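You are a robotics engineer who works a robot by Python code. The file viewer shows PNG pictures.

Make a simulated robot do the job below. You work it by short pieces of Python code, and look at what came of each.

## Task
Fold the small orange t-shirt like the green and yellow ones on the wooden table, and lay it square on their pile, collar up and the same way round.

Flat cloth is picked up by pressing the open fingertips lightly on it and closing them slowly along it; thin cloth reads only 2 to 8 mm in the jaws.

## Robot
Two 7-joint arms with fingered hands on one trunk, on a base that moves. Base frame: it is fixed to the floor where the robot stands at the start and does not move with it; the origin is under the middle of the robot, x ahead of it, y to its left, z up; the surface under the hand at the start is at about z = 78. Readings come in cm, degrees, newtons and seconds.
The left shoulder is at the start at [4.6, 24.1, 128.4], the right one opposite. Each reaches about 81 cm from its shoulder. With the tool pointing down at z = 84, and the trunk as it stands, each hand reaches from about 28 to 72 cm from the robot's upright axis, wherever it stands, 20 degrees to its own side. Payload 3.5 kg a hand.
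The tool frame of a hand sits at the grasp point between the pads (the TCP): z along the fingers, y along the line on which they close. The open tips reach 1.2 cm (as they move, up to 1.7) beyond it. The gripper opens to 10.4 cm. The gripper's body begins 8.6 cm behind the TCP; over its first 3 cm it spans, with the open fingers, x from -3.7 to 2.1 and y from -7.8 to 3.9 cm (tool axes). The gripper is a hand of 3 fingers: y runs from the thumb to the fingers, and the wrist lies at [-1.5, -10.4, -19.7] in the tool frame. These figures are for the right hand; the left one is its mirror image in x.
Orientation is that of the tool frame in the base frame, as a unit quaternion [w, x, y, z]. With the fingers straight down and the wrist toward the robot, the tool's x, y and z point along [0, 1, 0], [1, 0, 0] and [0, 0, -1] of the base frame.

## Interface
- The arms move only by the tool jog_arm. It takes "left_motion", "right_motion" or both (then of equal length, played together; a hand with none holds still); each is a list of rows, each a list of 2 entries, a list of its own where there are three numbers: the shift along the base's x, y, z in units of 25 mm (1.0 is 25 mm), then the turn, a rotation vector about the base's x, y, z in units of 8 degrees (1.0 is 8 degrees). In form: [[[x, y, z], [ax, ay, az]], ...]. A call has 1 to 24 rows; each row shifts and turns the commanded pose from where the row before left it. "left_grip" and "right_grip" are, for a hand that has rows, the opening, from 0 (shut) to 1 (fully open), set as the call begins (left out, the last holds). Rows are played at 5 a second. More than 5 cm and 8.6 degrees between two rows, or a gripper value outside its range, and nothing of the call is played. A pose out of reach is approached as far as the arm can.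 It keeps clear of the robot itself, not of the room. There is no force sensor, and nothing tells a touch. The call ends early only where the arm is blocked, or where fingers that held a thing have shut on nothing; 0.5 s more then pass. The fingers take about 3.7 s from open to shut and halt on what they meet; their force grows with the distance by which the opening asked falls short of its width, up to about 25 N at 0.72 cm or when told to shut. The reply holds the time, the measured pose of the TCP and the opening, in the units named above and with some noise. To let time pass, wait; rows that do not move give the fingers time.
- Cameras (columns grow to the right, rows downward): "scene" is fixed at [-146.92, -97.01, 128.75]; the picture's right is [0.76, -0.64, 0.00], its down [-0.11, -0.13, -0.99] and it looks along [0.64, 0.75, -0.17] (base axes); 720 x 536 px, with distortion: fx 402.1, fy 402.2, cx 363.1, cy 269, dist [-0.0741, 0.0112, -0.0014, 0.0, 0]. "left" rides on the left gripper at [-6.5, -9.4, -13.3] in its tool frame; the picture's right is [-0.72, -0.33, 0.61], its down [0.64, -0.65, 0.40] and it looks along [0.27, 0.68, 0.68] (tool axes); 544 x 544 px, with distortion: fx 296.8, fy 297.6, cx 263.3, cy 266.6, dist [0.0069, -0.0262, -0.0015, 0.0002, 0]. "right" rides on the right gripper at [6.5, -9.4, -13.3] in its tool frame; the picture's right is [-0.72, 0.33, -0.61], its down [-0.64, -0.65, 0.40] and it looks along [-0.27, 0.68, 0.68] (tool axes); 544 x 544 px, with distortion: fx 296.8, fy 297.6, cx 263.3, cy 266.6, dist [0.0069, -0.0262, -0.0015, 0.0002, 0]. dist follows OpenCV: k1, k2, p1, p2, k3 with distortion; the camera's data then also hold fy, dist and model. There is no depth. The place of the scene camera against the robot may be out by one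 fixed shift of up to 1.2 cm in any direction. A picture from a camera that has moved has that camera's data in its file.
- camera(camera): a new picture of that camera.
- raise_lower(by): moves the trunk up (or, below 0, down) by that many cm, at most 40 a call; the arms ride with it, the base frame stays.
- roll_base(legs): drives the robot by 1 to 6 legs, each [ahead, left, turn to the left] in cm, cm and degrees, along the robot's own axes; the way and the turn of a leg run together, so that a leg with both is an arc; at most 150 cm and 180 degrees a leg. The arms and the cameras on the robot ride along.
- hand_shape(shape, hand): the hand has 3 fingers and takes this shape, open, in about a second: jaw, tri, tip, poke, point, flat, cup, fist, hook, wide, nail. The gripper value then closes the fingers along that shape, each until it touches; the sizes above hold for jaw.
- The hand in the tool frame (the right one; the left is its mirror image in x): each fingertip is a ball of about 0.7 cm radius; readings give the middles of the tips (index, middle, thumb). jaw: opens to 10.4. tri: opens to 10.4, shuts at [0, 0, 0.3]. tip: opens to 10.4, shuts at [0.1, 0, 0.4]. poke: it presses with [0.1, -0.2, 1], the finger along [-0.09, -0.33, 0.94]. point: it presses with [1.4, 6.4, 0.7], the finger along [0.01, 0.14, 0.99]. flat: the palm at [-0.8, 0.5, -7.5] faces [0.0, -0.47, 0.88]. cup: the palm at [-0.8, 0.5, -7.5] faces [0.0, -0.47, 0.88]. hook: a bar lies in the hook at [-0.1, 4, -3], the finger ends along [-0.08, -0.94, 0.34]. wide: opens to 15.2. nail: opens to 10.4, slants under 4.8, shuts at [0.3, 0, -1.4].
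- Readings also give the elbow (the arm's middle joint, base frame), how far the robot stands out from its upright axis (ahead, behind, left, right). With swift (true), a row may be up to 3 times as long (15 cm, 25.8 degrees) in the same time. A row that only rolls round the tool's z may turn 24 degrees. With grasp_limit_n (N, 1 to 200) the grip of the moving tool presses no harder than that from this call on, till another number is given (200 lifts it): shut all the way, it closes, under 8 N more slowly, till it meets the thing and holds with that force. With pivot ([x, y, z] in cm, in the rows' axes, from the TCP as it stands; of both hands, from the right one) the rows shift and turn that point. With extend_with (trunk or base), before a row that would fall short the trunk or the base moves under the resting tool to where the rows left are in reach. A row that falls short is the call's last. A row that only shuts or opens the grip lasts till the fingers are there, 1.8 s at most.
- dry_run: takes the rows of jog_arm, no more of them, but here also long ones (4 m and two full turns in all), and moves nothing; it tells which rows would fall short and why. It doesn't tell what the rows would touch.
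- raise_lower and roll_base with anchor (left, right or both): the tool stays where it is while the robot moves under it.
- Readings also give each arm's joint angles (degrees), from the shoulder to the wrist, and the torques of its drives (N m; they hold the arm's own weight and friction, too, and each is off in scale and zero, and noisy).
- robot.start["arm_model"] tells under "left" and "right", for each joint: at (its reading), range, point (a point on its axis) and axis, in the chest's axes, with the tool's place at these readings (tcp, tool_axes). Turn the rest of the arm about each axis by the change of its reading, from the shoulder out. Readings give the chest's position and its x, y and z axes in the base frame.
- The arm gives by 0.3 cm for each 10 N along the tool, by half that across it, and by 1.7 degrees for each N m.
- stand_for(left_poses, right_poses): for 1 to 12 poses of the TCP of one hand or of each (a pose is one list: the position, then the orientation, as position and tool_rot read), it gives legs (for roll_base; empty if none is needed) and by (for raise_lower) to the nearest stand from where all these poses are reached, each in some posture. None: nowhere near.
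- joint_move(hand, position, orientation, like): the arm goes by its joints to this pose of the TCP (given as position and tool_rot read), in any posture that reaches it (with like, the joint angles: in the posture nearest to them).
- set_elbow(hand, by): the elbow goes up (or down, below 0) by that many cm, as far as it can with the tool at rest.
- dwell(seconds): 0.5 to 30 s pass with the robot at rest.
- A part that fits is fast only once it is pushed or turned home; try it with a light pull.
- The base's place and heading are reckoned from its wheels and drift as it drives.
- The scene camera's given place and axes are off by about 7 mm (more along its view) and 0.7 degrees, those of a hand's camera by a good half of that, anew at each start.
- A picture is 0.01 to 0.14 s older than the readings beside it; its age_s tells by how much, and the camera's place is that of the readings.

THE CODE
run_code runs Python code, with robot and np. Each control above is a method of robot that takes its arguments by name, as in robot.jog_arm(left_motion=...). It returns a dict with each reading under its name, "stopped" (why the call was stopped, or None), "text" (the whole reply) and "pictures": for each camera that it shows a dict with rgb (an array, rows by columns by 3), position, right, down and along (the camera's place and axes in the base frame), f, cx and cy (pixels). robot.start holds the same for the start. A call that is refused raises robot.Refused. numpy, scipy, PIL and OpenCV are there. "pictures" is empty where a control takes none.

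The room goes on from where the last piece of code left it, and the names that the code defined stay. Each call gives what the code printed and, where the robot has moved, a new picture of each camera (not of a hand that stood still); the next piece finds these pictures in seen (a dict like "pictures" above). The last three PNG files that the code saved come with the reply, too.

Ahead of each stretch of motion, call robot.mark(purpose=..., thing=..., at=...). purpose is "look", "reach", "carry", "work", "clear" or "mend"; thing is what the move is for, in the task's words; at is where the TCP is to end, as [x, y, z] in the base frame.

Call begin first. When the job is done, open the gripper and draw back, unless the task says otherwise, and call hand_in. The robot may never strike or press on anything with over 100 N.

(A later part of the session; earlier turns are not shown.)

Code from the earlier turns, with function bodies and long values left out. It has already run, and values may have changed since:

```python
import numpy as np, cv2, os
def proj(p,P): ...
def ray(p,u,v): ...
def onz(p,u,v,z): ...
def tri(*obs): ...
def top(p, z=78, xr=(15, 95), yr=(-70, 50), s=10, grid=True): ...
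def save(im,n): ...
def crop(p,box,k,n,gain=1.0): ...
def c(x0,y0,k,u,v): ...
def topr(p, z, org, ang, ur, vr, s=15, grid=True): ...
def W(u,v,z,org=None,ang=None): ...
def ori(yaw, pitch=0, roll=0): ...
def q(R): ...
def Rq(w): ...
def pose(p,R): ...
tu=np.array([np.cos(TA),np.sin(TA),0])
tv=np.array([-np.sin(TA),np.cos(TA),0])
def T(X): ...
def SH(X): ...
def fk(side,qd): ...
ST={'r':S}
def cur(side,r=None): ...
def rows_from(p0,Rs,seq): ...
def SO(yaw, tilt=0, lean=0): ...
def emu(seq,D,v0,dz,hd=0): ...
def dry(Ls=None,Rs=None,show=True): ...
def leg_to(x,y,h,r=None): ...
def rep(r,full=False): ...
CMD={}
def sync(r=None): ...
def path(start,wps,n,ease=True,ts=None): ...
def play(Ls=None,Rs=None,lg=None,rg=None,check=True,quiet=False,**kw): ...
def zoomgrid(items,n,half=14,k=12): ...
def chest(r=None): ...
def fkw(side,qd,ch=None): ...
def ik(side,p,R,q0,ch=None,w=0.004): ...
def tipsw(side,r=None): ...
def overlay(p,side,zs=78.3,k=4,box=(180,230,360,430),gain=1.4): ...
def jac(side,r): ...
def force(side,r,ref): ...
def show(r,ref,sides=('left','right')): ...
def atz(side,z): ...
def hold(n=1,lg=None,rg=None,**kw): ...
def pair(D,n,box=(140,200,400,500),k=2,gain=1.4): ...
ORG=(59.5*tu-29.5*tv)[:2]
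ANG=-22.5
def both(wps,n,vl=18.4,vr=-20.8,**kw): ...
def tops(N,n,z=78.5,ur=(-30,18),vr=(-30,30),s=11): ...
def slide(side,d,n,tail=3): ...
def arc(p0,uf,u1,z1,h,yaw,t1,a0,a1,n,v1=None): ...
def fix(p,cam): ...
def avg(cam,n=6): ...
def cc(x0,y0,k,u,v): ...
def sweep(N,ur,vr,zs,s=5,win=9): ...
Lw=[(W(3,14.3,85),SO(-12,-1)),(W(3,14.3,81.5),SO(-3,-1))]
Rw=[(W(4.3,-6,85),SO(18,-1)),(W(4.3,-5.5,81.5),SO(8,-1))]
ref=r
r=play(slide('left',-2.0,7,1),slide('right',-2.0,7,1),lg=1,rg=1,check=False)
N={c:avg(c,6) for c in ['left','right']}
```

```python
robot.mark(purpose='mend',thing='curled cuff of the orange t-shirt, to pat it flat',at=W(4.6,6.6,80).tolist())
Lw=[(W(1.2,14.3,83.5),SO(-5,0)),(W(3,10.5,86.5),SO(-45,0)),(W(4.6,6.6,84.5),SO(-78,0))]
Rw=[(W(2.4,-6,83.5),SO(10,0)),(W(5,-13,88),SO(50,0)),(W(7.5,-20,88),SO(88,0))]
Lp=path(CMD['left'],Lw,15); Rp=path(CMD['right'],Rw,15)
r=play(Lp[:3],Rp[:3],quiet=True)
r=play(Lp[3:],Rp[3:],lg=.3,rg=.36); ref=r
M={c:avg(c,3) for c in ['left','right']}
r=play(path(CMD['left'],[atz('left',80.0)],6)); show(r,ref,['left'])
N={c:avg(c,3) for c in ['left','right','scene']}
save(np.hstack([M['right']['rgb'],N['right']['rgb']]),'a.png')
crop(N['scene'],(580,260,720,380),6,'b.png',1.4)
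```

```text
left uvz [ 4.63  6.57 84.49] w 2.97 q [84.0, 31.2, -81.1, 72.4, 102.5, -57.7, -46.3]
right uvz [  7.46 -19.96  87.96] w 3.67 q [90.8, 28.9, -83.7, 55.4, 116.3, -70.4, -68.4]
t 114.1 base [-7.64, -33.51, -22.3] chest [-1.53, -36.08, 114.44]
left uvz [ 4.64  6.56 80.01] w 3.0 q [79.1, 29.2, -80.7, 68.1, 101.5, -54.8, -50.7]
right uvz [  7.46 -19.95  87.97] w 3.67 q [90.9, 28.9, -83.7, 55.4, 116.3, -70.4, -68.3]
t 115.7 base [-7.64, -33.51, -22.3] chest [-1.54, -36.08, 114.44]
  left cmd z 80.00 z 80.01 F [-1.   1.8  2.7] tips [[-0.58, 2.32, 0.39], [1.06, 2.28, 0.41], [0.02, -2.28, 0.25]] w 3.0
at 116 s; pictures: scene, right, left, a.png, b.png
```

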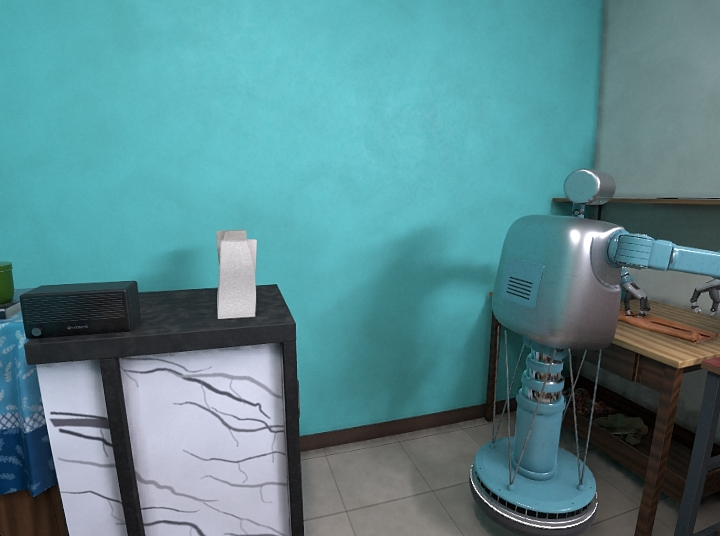

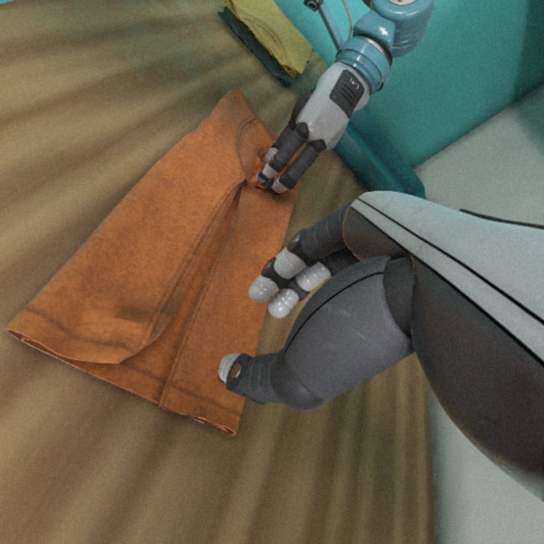

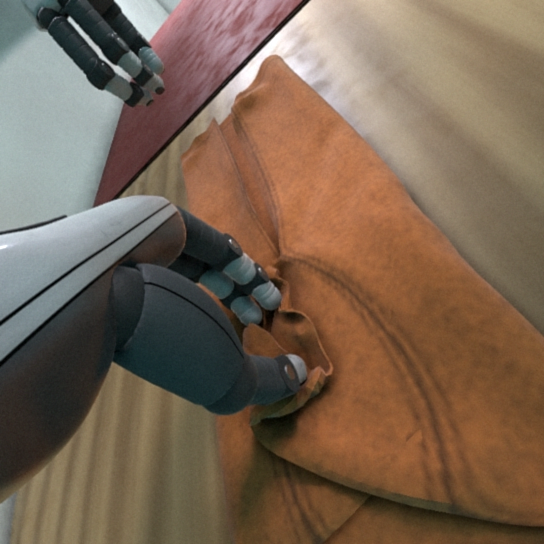

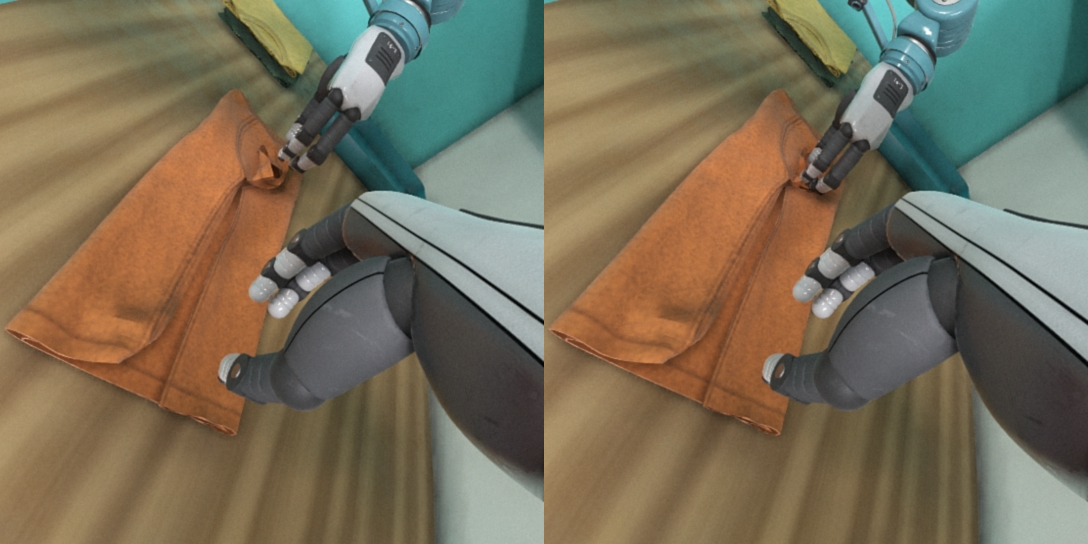

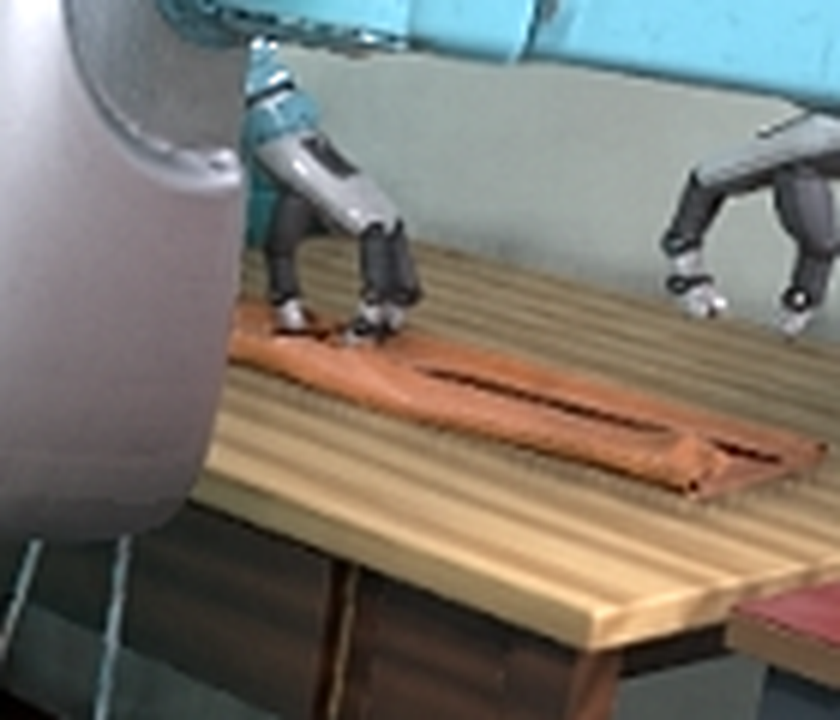

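```python
tops(N,'a.png',z=78.6,ur=(-11,16),vr=(-28,23),s=13)
print('near hem',SH(tri((N['left'],272,56),(N['right'],8,328))[0]),SH(onz(N['right'],7,330,78.5)))
print('far hem',SH(onz(N['right'],235,434,78.5)))
Ls=[(W(3,3,86),SO(-80)),(W(0.5,-20,85),SO(-85,5)),(W(0.5,-20.8,79.5),SO(-85)),(W(0,-15,90),SO(-85,0,0)),(W(-.5,-6,95),SO(-85,0,-10))]
Rs=[(W(8,-20,88),SO(92)),(W(9.5,-20,85),SO(95)),(W(9.5,-20,79.5),SO(95)),(W(9,-14,90),SO(95,0,0)),(W(8.5,-5,95),SO(95,0,-10))]
d=dry(Ls,Rs)
def shift(seq,dv,du=0): return [(p-(W(du,dv,0)-W(0,0,0)),R) for p,R in seq]
for dv,du in [(14,0),(22,0),(28,0)]:
  for le in (-30,-45):
    L2=shift([(W(-.5,-6,95),SO(-85,0,-10)),(W(-2,10,90),SO(-85,0,-25)),(W(-3,15.5,81.5),SO(-85,0,le))],dv,du)
    R2=shift([(W(8.5,-5,95),SO(95,0,-10)),(W(7,11,90),SO(95,0,-25)),(W(6,16.3,81.5),SO(95,0,le))],dv,du)
    print(dv,le); dry(Ls+L2,Rs+R2)
```

```text
near hem [ -2.75 -24.56  80.01] [ -3.14 -24.38  78.5 ]
far hem [ 14.07 -22.81  78.5 ]
right hand would fall short: row 3 (row 3: the arm is stretched; short by 1.7 cm and 0.0 degrees; another posture of the arm reaches the last pose; with extend_with the robot looks for a place from which the rows are in reach)
14 -30
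right hand would fall short: row 3, 7, 8 (row 3: the arm is stretched; short by 1.7 cm and 0.0 degrees; the last pose is in reach with the trunk moved by -15.0 cm; with extend_with the robot looks for a place from which the rows are in reach)
14 -45
right hand would fall short: row 3, 7, 8 (row 3: the arm is stretched; short by 1.7 cm and 0.0 degrees; no clear posture reaches the last pose from here; it does with the base 10.0 cm ahead and 0.0 to the left and the trunk moved by -15.0; with extend_with the robot looks for a place from which the rows are in reach)
22 -30
right hand would fall short: row 3, 8 (row 3: the arm is stretched; short by 1.7 cm and 0.0 degrees; the last pose is in reach with the trunk moved by -15.0 cm; with extend_with the robot looks for a place from which the rows are in reach)
22 -45
right hand would fall short: row 3, 8 (row 3: the arm is stretched; short by 1.7 cm and 0.0 degrees; the last pose is in reach with the trunk moved by -10.0 cm; with extend_with the robot looks for a place from which the rows are in reach)
28 -30
left hand would fall short: row 6 (row 6: joint 2 at its end (1 is at the shoulder); short by 4.6 cm and 0.0 degrees; another posture of the arm reaches the last pose; with extend_with the robot looks for a place from which the rows are in reach)
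right hand would fall short: row 3 (row 3: the arm is stretched; short by 1.7 cm and 0.0 degrees; another posture of the arm reaches the last pose; with extend_with the robot looks for a place from which the rows are in reach)
28 -45
left hand would fall short: row 6 (row 6: joint 2 at its end (1 is at the shoulder); short by 4.6 cm and 0.0 degrees; another posture of the arm reaches the last pose; with extend_with the robot looks for a place from which the rows are in reach)
right hand would fall short: row 3, 8 (row 3: the arm is stretched; short by 1.7 cm and 0.0 degrees; the last pose is in reach with the trunk moved by -15.0 cm; with extend_with the robot looks for a place from which the rows are in reach)
at 116 s; pictures: scene, a.png
```

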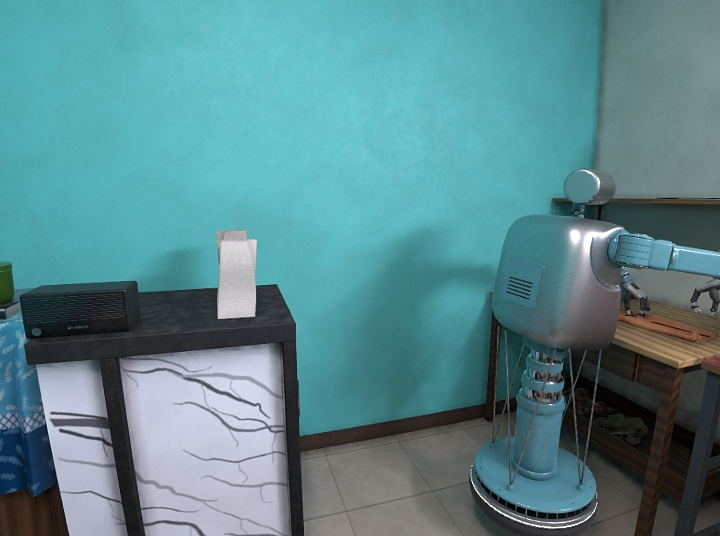

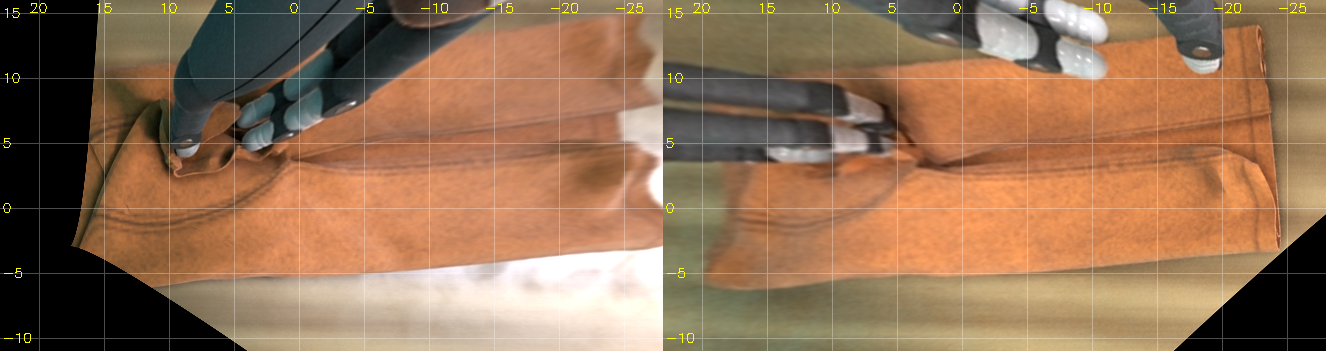

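```python
ORG1,ANG1=ORG.copy(),ANG
ORG=W(3.3,-1.7,0)[:2]; ANG=-17.5
robot.mark(purpose='reach',thing='hem of the orange t-shirt, for the cross fold',at=W(-6,-18.8,79.4).tolist())
Lw=[(W(2,8,85),SO(-83)),(W(-3,-3,92),SO(-86)),(W(-6.3,-18,93.5),SO(-90,3))]
Rw=[(W(6,-19,93.5),SO(90,5))]
r=play(path(CMD['left'],Lw,15),path(CMD['right'],Rw,15),lg=.36,rg=.36)
M={c:avg(c,3) for c in ['left','right']}
r=robot.raise_lower(by=-8); rep(r); sync()
N={c:avg(c,4) for c in ['left','right','scene']}
save(np.vstack([np.hstack([topr(D[c],78.6,ORG,ANG,(-13,13),(-26,25),13) for c in ['left','right']]) for D in (M,N)]),'a.png')
crop(N['scene'],(560,240,720,400),6,'b.png',1.4)
```

```text
left uvz [ -6.32 -18.02  93.52] w 3.67 q [96.1, -4.4, -84.2, 63.0, 93.7, -57.6, -22.2]
right uvz [  5.93 -18.98  93.57] w 3.67 q [97.5, 21.2, -82.7, 39.4, 118.6, -79.6, -81.2]
t 119.2 base [-7.64, -33.51, -22.3] chest [-1.51, -36.08, 114.36]
left uvz [ -6.37 -18.    85.62] w 3.67 q [83.7, -7.1, -59.6, 73.4, 65.7, -76.3, -17.8]
right uvz [  5.85 -19.    85.65] w 3.67 q [84.1, 21.6, -40.0, 58.2, 82.8, -94.1, -69.0]
t 120.7 base [-7.65, -33.51, -22.3] chest [1.28, -37.22, 106.39]
at 121 s; pictures: scene, right, left, a.png, b.png
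```

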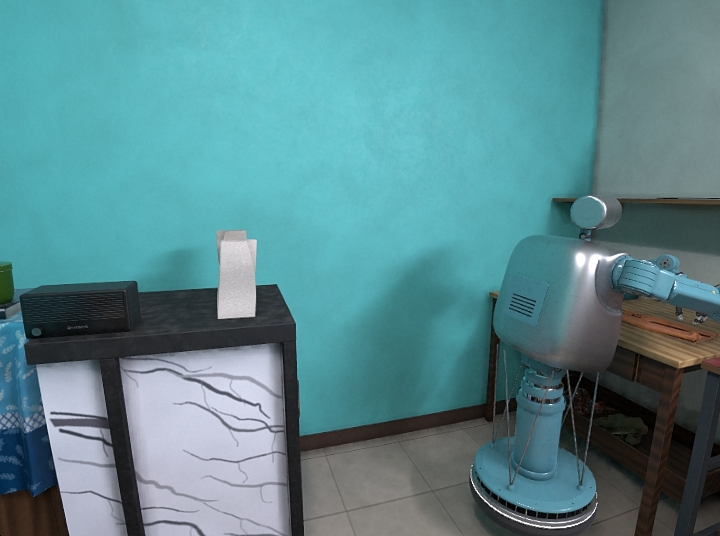

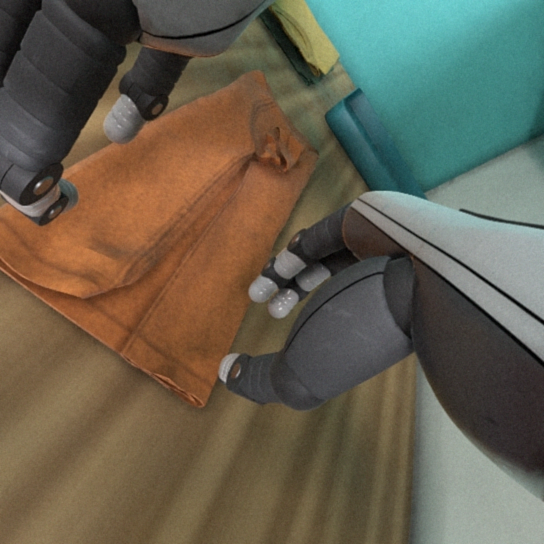

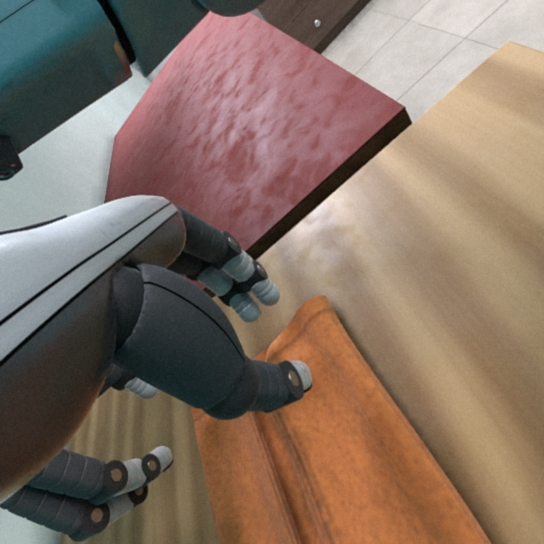

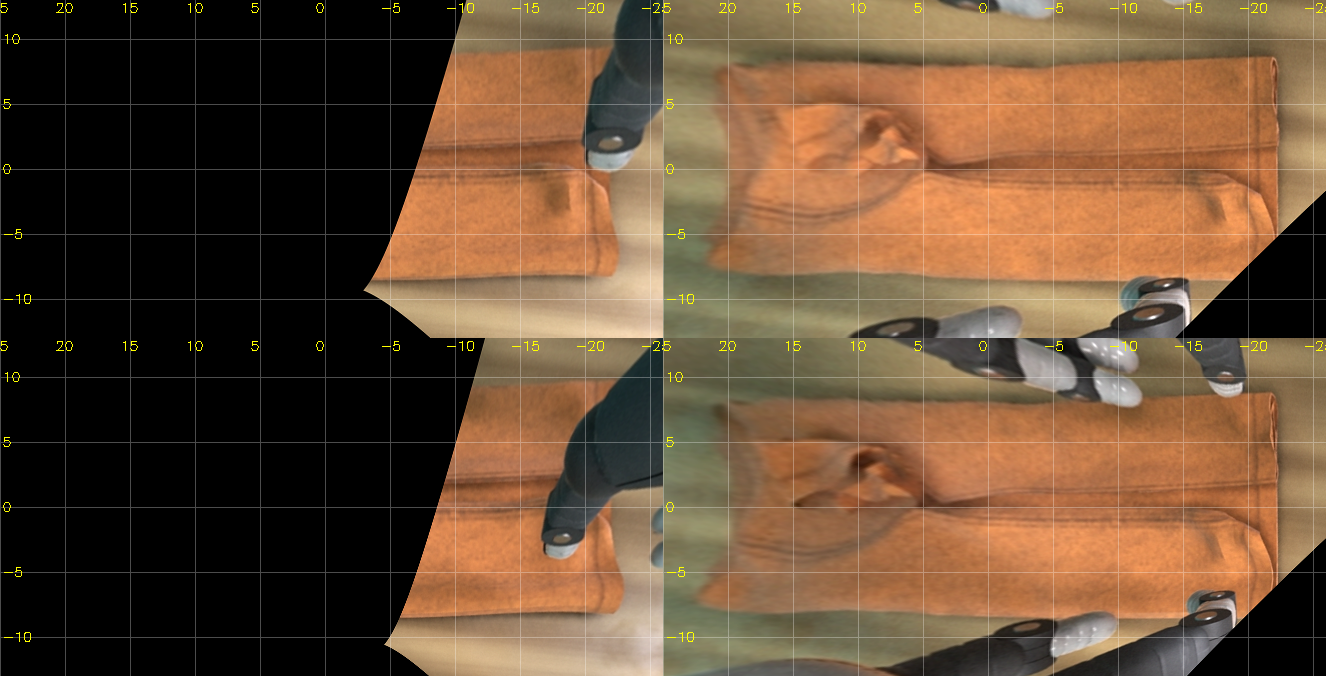

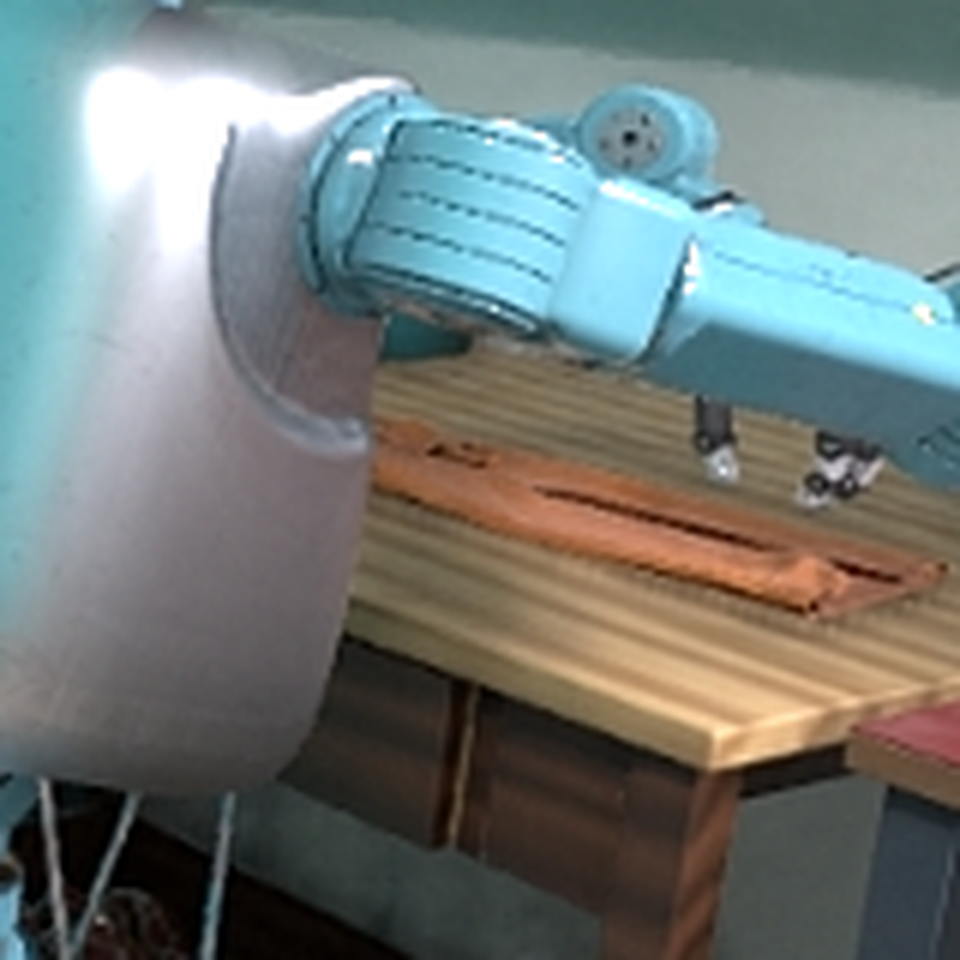

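```python
def rep(r,full=False):
    ST['r']=r
    if r['stopped']: print('STOPPED',r['stopped'])
    if full: print(r['text']); return
    for s in ['left','right']:
        print(s,'uvz',SH(r[s+'_position']).tolist(),'w',r[s+'_gripper_width'],'q',r[s+'_joint angles'],'elbowT',T(np.array(r[s+'_elbow'])).tolist())
    b=r['robot x, y, heading']; print('t',r['time_s'],'base',b,'T',T(np.array([b[0],b[1],0])).tolist(),'chest z',r['chest position'][2])
Ls=[(W(-6,-18.6,79.4),SO(-90)),(W(-6,-12,91),SO(-90,0,-5))]
Rs=[(W(6,-18.9,79.4),SO(90)),(W(6,-12.3,91),SO(90,0,-5))]
dry(Ls,Rs)
for dv in (20,23):
  for le,lr in ((-40,-40),(-40,-25)):
    print(dv,le,lr); dry(Ls+shift([(W(-6,15,86),SO(-90,0,le*.7)),(W(-6,17,81.5),SO(-90,0,le))],dv),Rs+shift([(W(6,15,86),SO(90,0,lr*.7)),(W(6,17,81.5),SO(90,0,lr))],dv))
r=play(path(CMD['left'],[(W(-6,-18.6,82),SO(-90)),(W(-6,-18.6,80.2),SO(-90))],6),path(CMD['right'],[(W(6,-18.9,82),SO(90)),(W(6,-18.9,80.2),SO(90))],6)); ref=r
r=play(path(CMD['left'],[atz('left',79.4)],3),path(CMD['right'],[atz('right',79.4)],3),quiet=True,check=False); show(r,ref)
N={c:avg(c,2) for c in ['left','right']}
save(np.hstack([overlay(N['left'],'left',box=(180,200,400,420),k=3),overlay(N['right'],'right',box=(140,230,360,450),k=3)]),'a.png')
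```

```text
every row is in reach
20 -40 -40
right hand would fall short: row 4 (row 4: the arm is stretched; short by 3.6 cm and 9.0 degrees; the last pose is in reach with the trunk moved by -10.0 cm; with extend_with the robot looks for a place from which the rows are in reach)
20 -40 -25
every row is in reach
23 -40 -40
right hand would fall short: row 4 (row 4: the arm is stretched; short by 1.3 cm and 3.0 degrees; the last pose is in reach with the trunk moved by -10.0 cm; with extend_with the robot looks for a place from which the rows are in reach)
23 -40 -25
every row is in reach
left uvz [-6.01, -18.6, 80.14] w 3.67 q [85.4, -6.0, -71.2, 66.2, 75.1, -65.0, -20.7] elbowT [45.5, -15.6, 96.4]
right uvz [6.06, -18.92, 80.07] w 3.67 q [83.2, 17.4, -41.9, 45.4, 82.2, -92.6, -75.9] elbowT [45.6, -64.9, 96.7]
t 122.4 base [-7.64, -33.51, -22.3] T [5.8, -33.9, 0.0] chest z 106.38
  left cmd z 79.40 z 79.54 F [ 0.6 -2.2  2.9] tips [[-0.63, 2.47, 0.4], [1.09, 2.48, 0.34], [0.01, -2.68, 0.29]] w 3.7
  right cmd z 79.40 z 79.52 F [ 0.7 -0.9  4.1] tips [[0.6, 2.48, 0.38], [-1.09, 2.62, 0.35], [0.0, -2.65, 0.25]] w 3.86
at 123 s; pictures: scene, right, left, a.png
```

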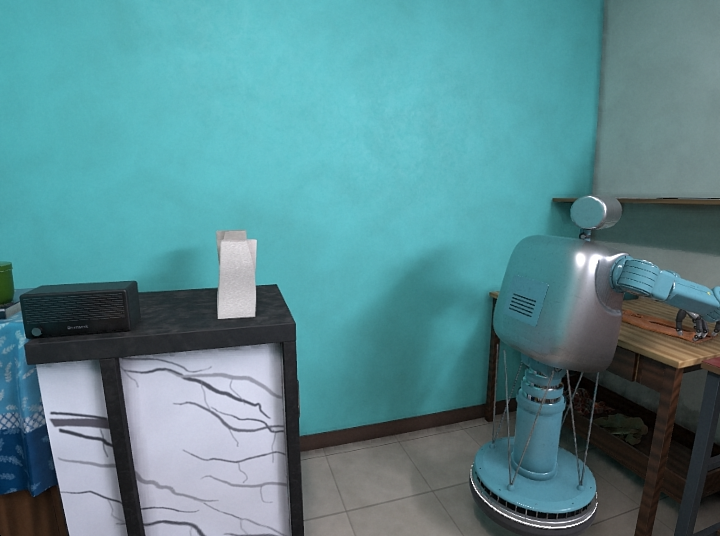

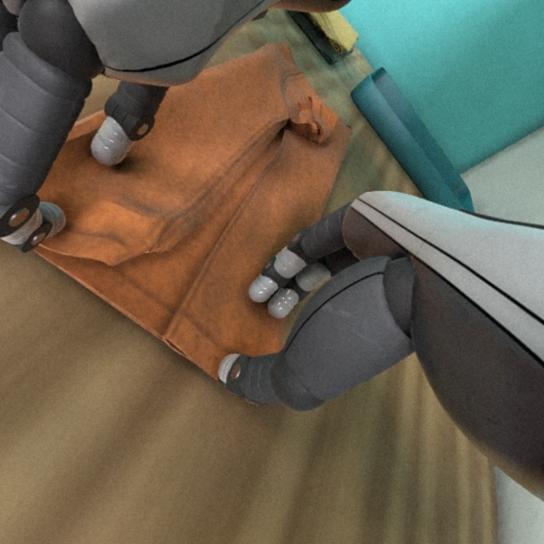

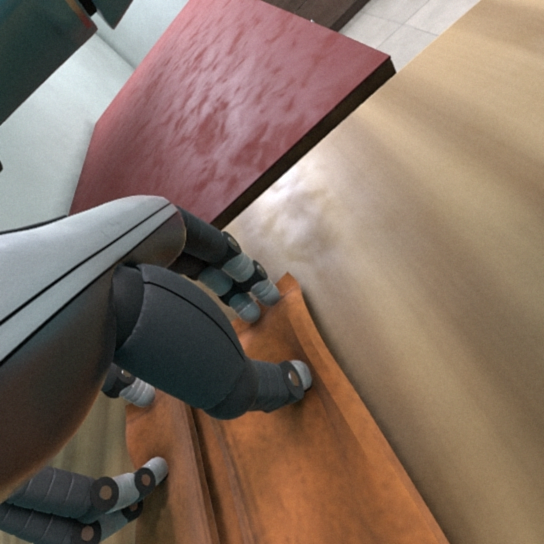

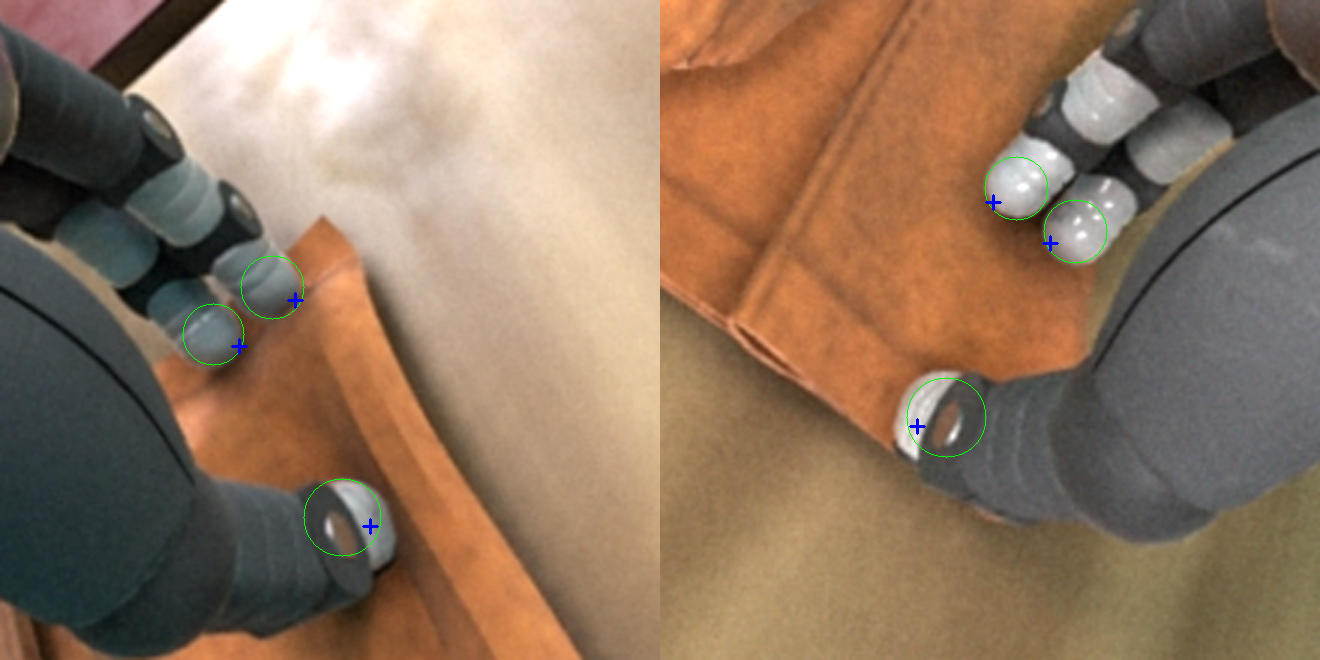

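```python
r=play(slide('left',-1.2,8,5),slide('right',1.2,8,5),lg=0,rg=0,check=False,grasp_limit_n=7.5); show(r,ref)
N={c:avg(c,1) for c in ['left','right']}
pair(N,'a.png',box=(100,180,400,480))
```

```text
left uvz [-5.86, -17.48, 79.64] w 0.0 q [92.9, -1.9, -84.2, 68.7, 87.1, -55.5, -18.9] elbowT [46.7, -13.5, 99.4]
right uvz [6.12, -17.62, 79.63] w 0.0 q [82.8, 16.2, -42.2, 45.8, 81.6, -91.5, -75.0] elbowT [45.7, -64.3, 96.3]
t 126.2 base [-7.64, -33.51, -22.3] T [5.8, -33.9, 0.0] chest z 106.32
  left cmd z 79.40 z 79.64 F [-0.5 -1.4  5.2] tips [[-0.61, 0.61, 0.53], [1.07, 0.47, 0.4], [0.02, -1.06, 0.4]] w 0.0
  right cmd z 79.40 z 79.63 F [-0.3  0.8  5.6] tips [[0.67, 0.28, 0.35], [-1.08, 0.31, 0.62], [-0.09, -1.63, 0.31]] w 0.0
at 126 s; pictures: scene, right, left, a.png
```

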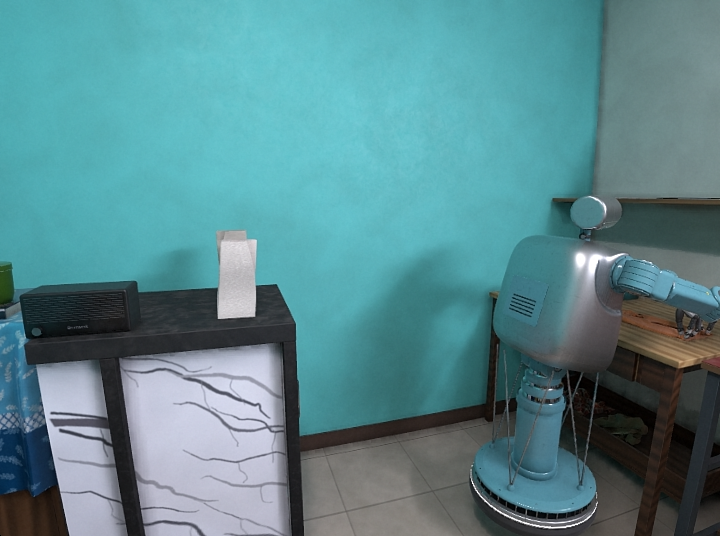

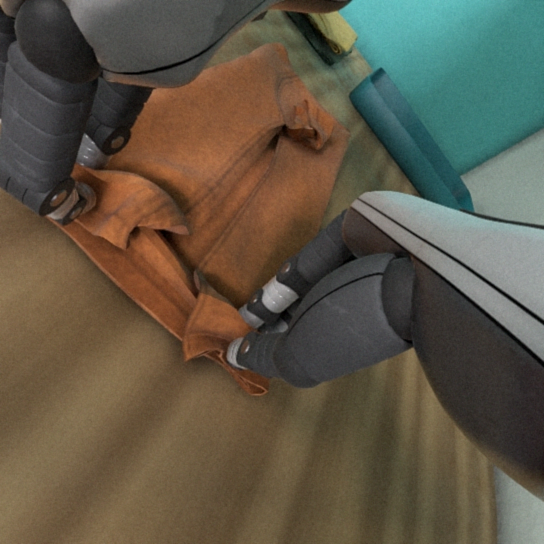

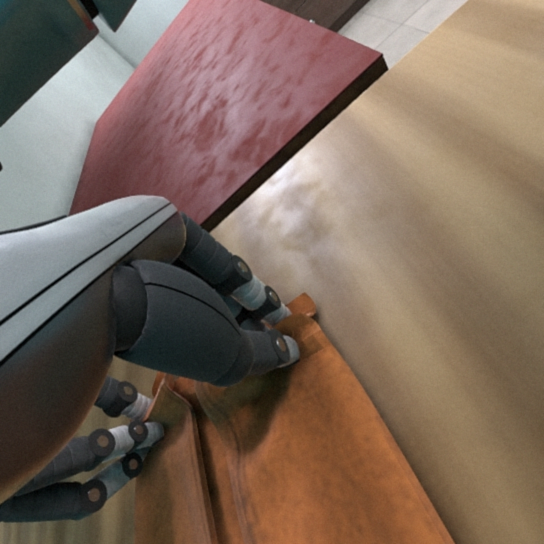

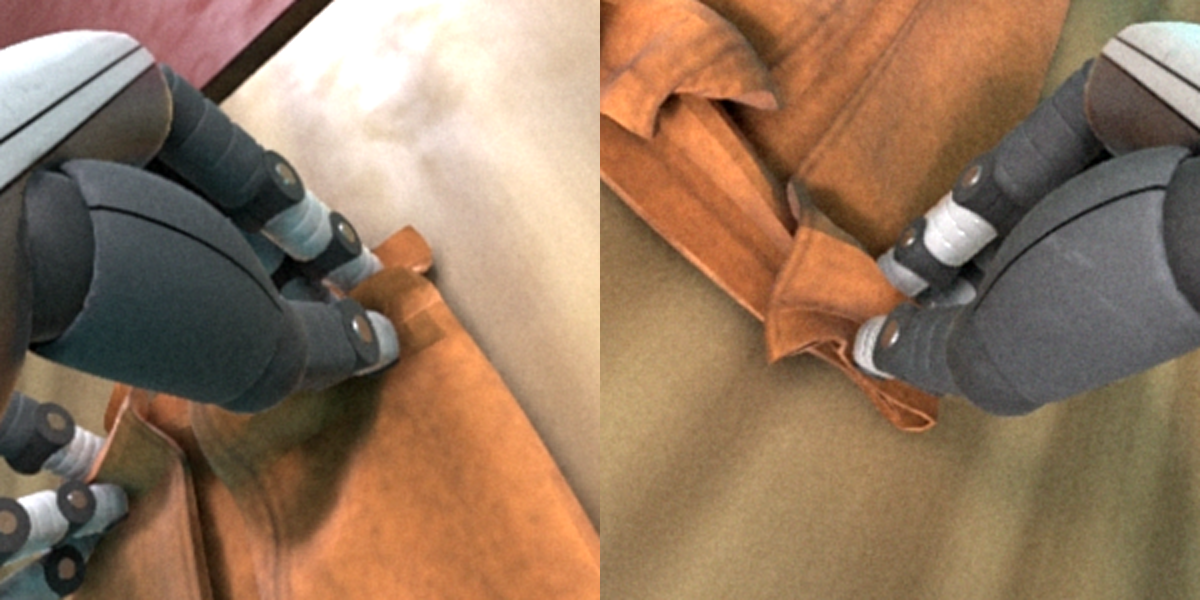

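```python
robot.mark(purpose='work',thing='orange t-shirt: fold the hem up to the collar',at=W(-6,16,81.5).tolist())
r=play(path(CMD['left'],[(W(-6,-16.5,84.5),SO(-90)),(W(-6,-11,91.5),SO(-90,0,-5))],11),path(CMD['right'],[(W(6,-16.7,84.5),SO(90)),(W(6,-11.2,91.5),SO(90,0,-5))],11)); show(r,ref)
N={c:avg(c,2) for c in ['left','right','scene']}
crop(N['scene'],(580,240,720,380),6,'b.png',1.4)
```

```text
left uvz [-5.93, -11.02, 91.43] w 0.0 q [101.3, 13.1, -76.1, 86.5, 94.8, -62.0, -14.3] elbowT [47.2, -5.6, 104.3]
right uvz [6.11, -11.14, 91.35] w 0.0 q [95.5, 8.1, -43.2, 47.0, 79.2, -99.2, -60.0] elbowT [47.6, -60.1, 102.6]
t 128.8 base [-7.64, -33.51, -22.3] T [5.8, -33.9, 0.0] chest z 106.41
  left cmd z 91.50 z 91.43 F [-2.2 -0.1 -1.6] tips [[-0.61, 0.61, 0.53], [1.07, 0.47, 0.4], [0.02, -1.06, 0.4]] w 0.0
  right cmd z 91.50 z 91.35 F [-1.1 -0.3 -1.4] tips [[0.67, 0.28, 0.35], [-1.08, 0.31, 0.62], [-0.09, -1.63, 0.31]] w 0.0
at 130 s; pictures: scene, right, left, b.png
```

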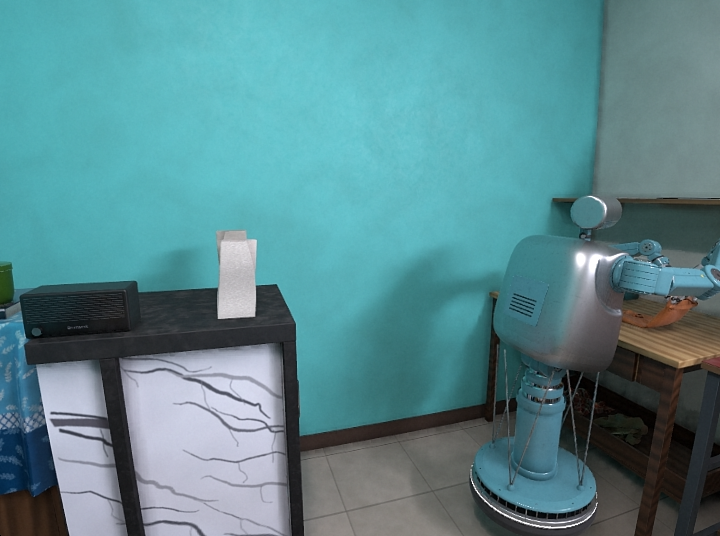

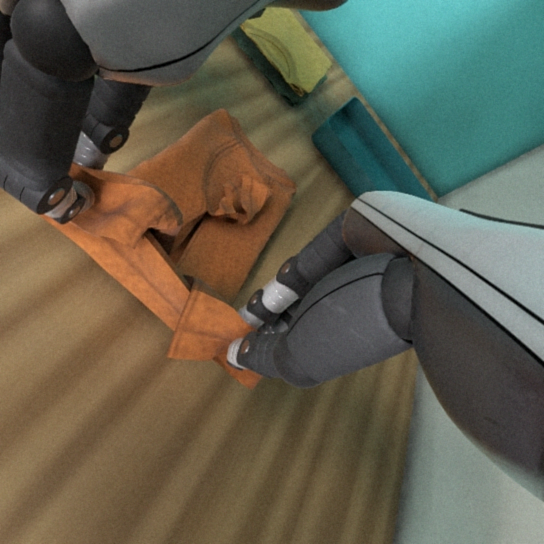

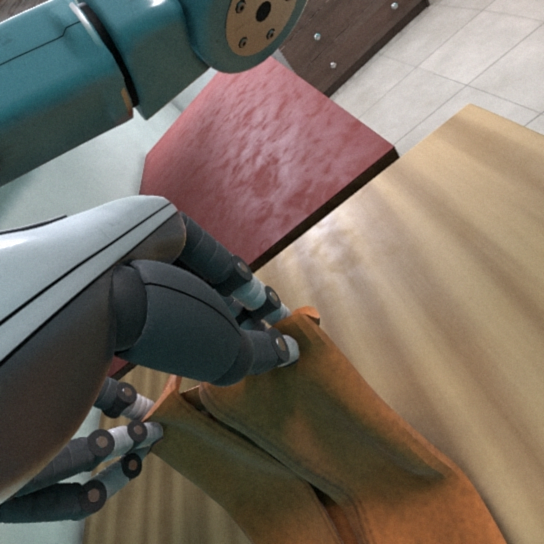

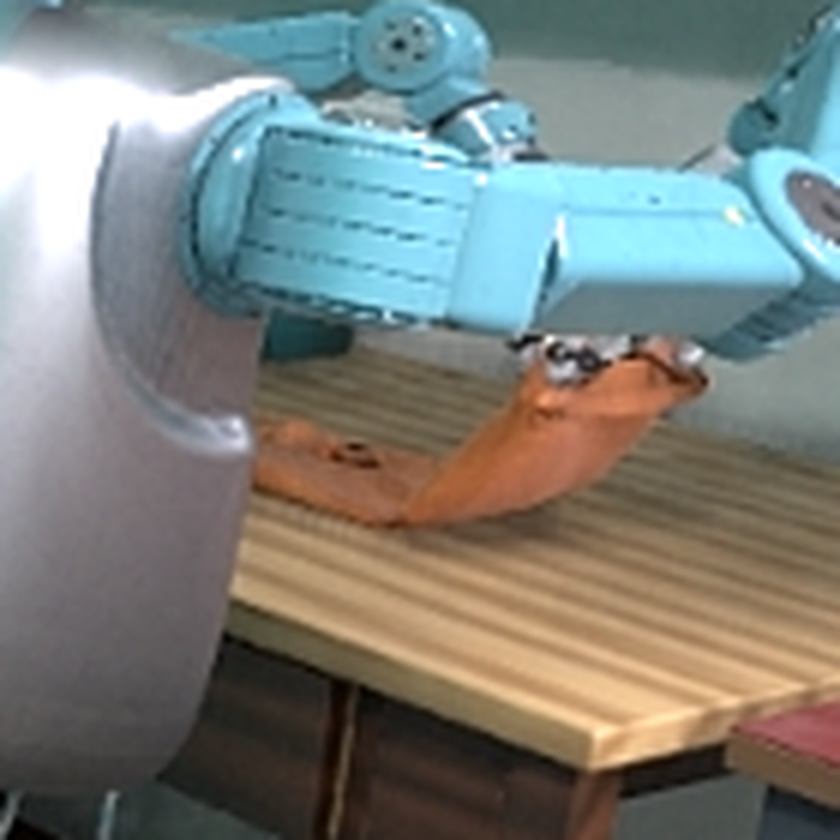

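```python
tops(N,'a.png',z=78.6,ur=(-13,13),vr=(-20,30),s=13)
for uv in [(580+400/6,240+522/6)]:
    o,d=ray(N['scene'],*uv); n=W(1,0,0)-W(0,0,0); X=o+d*((W(-8.3,0,0)-o)@n)/(d@n); print('kink by scene',SH(X))
print('kink left cam',SH(onz(N['left'],455,470,79.5)))
```

```text
kink by scene [-8.3  -6.47 79.31]
kink left cam [-8.17 -3.02 79.5 ]
at 130 s; pictures: a.png
```

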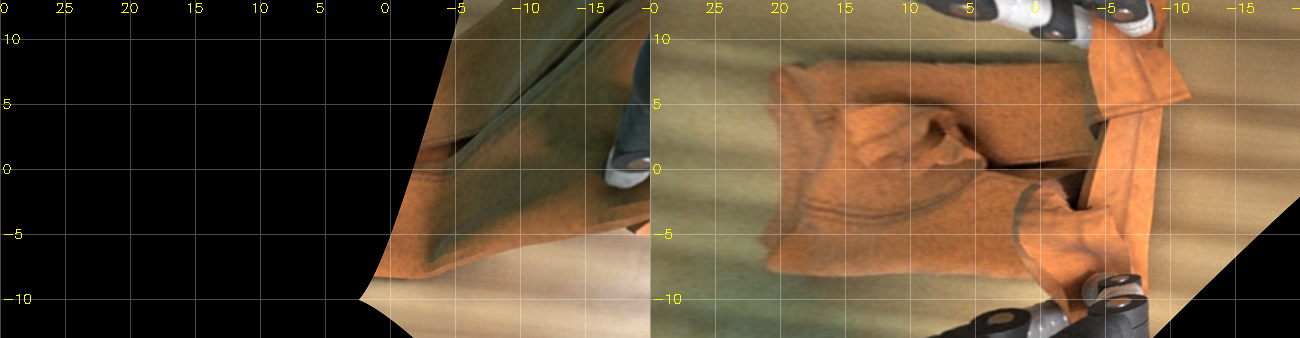

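```python
def two(wps,n):
    return (path(CMD['left'],[(W(-6,v,z),SO(-90,0,ll)) for v,z,ll,lr in wps],n),path(CMD['right'],[(W(6,v,z),SO(90,0,lr)) for v,z,ll,lr in wps],n))
r=play(*two([(-7.5,96,-8,-6)],6))
d=W(0,15,0)-W(0,0,0); b=r['robot x, y, heading']; lg=leg_to(b[0]+d[0],b[1]+d[1],b[2]); print(lg)
r=robot.roll_base(legs=[lg]); rep(r); sync()
r=play(*two([(12,90.5,-18,-10)],7))
N={c:avg(c,2) for c in ['left','right','scene']}
crop(N['scene'],(560,240,720,380),6,'b.png',1.4)
tops(N,'a.png',z=79,ur=(-13,13),vr=(-20,30),s=13)
```

```text
left uvz [-5.89, -7.53, 95.87] w 0.0 q [102.6, 19.8, -70.8, 91.7, 98.9, -64.6, -14.9] elbowT [46.5, -2.0, 105.3]
right uvz [6.09, -7.55, 95.92] w 0.0 q [102.6, 1.7, -43.3, 39.9, 78.5, -100.6, -57.7] elbowT [47.8, -56.6, 106.4]
t 131.9 base [-7.64, -33.51, -22.3] T [5.8, -33.9, 0.0] chest z 106.41
[-1.2551676499847297, 14.947392888742568, 0.0]
left uvz [-6.03, 7.16, 95.88] w 0.0 q [102.6, 19.8, -70.8, 91.7, 99.0, -64.6, -14.9] elbowT [45.1, 12.6, 105.3]
right uvz [5.99, 7.16, 95.91] w 0.0 q [102.7, 1.6, -43.3, 39.7, 78.4, -100.6, -57.9] elbowT [46.4, -42.0, 106.4]
t 133.8 base [-3.48, -19.2, -21.9] T [4.1, -19.1, 0.0] chest z 106.41
left uvz [-6.04, 12.06, 90.54] w 0.0 q [88.8, 33.5, -67.4, 102.4, 99.5, -54.4, -24.5] elbowT [41.5, 19.4, 99.2]
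right uvz [6.0, 12.08, 90.51] w 0.0 q [101.5, -3.6, -55.4, 36.5, 82.1, -92.0, -56.5] elbowT [46.2, -38.8, 105.3]
t 135.9 base [-3.66, -19.35, -22.1] T [4.0, -19.3, 0.0] chest z 106.38
at 136 s; pictures: scene, right, left, b.png, a.png
```

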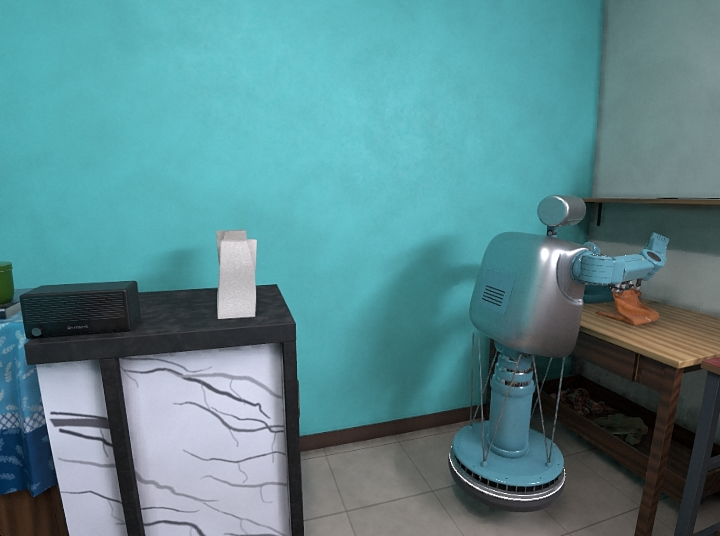

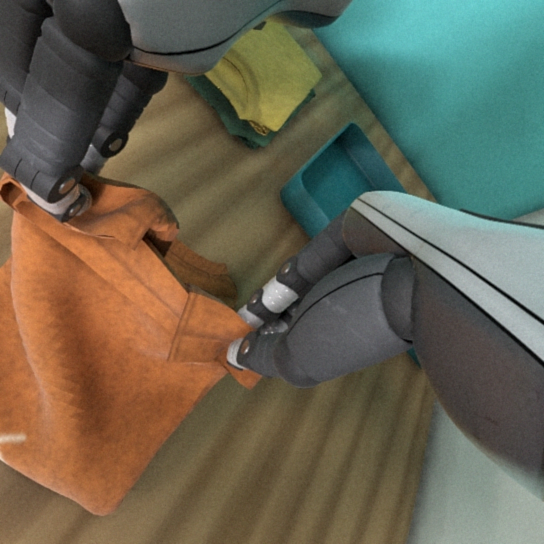

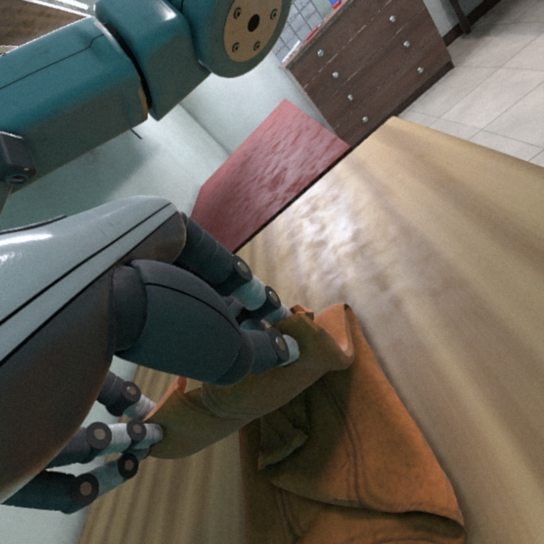

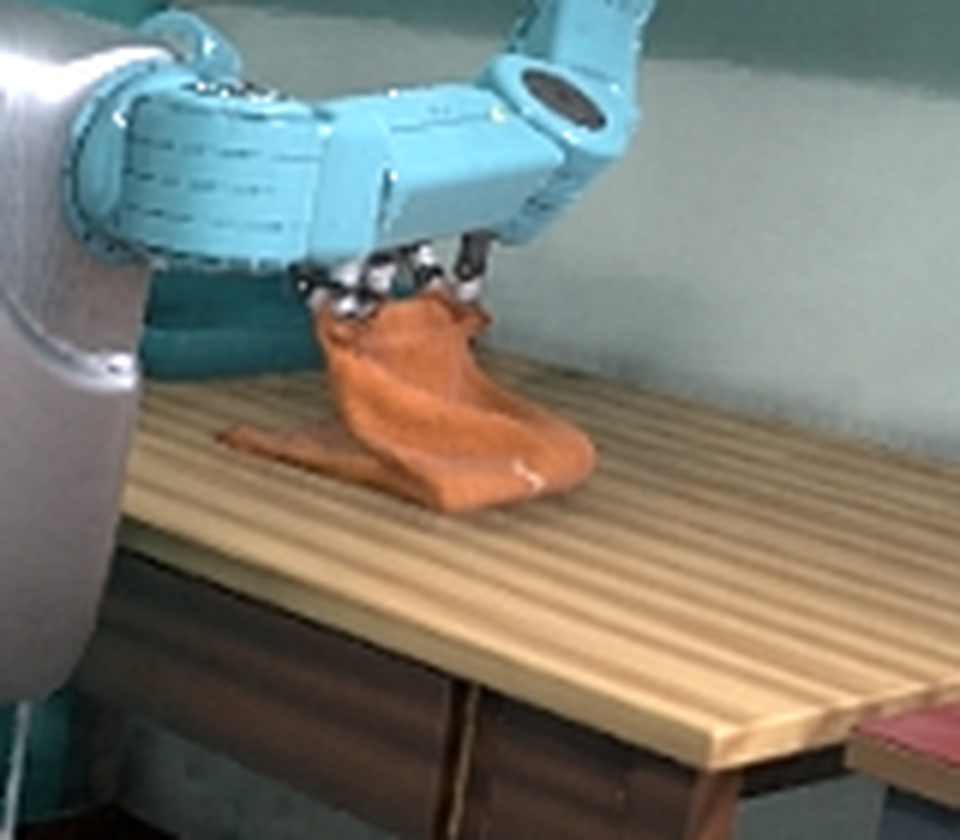

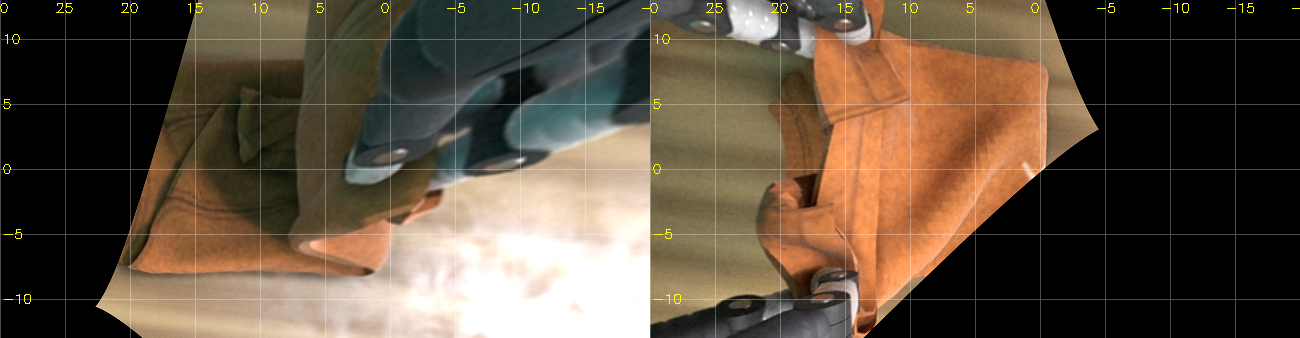

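```python
b=(6.0*tu-10.5*tv); lg=leg_to(b[0],b[1],-14); print(lg)
r=robot.roll_base(legs=[lg],anchor='both'); rep(r); sync()
for ll,lr in ((-35,-35),(-35,-25),(-35,-15)):
    Lp,Rp=two([(15,86.5,-27,(lr-10)/2),(16.8,82.6,ll,lr)],11)
    if 'every row' in dry(Lp,Rp)['text']: break
print(ll,lr)
r=play(Lp,Rp)
N={c:avg(c,3) for c in ['left','right','scene']}
crop(N['scene'],(560,240,720,380),6,'b.png',1.4)
tops(N,'a.png',z=79.5,ur=(-13,13),vr=(-15,35),s=13)
```

```text
[2.6537788303735943, 8.605040454694752, 8.100000000000001]
left uvz [-5.97, 12.31, 90.5] w 0.0 q [92.2, 7.6, -72.7, 88.4, 93.2, -52.1, -20.6] elbowT [43.2, 20.8, 99.6]
right uvz [6.03, 12.35, 90.48] w 0.0 q [89.7, 28.8, -49.0, 75.5, 86.8, -98.7, -44.3] elbowT [50.0, -40.9, 100.1]
t 138.7 base [1.65, -12.3, -13.6] T [6.2, -10.7, 0.0] chest z 106.35
every row is in reach
-35 -35
left uvz [-5.98, 16.73, 82.57] w 0.0 q [68.6, 18.9, -65.1, 92.9, 102.0, -41.8, -48.9] elbowT [37.0, 25.9, 89.1]
right uvz [6.02, 16.78, 82.59] w 0.0 q [91.4, 13.4, -65.8, 66.5, 69.6, -101.0, -38.5] elbowT [51.1, -32.4, 99.6]
t 141.3 base [1.66, -12.29, -13.6] T [6.2, -10.7, 0.0] chest z 106.35
at 141 s; pictures: scene, right, left, b.png, a.png
```

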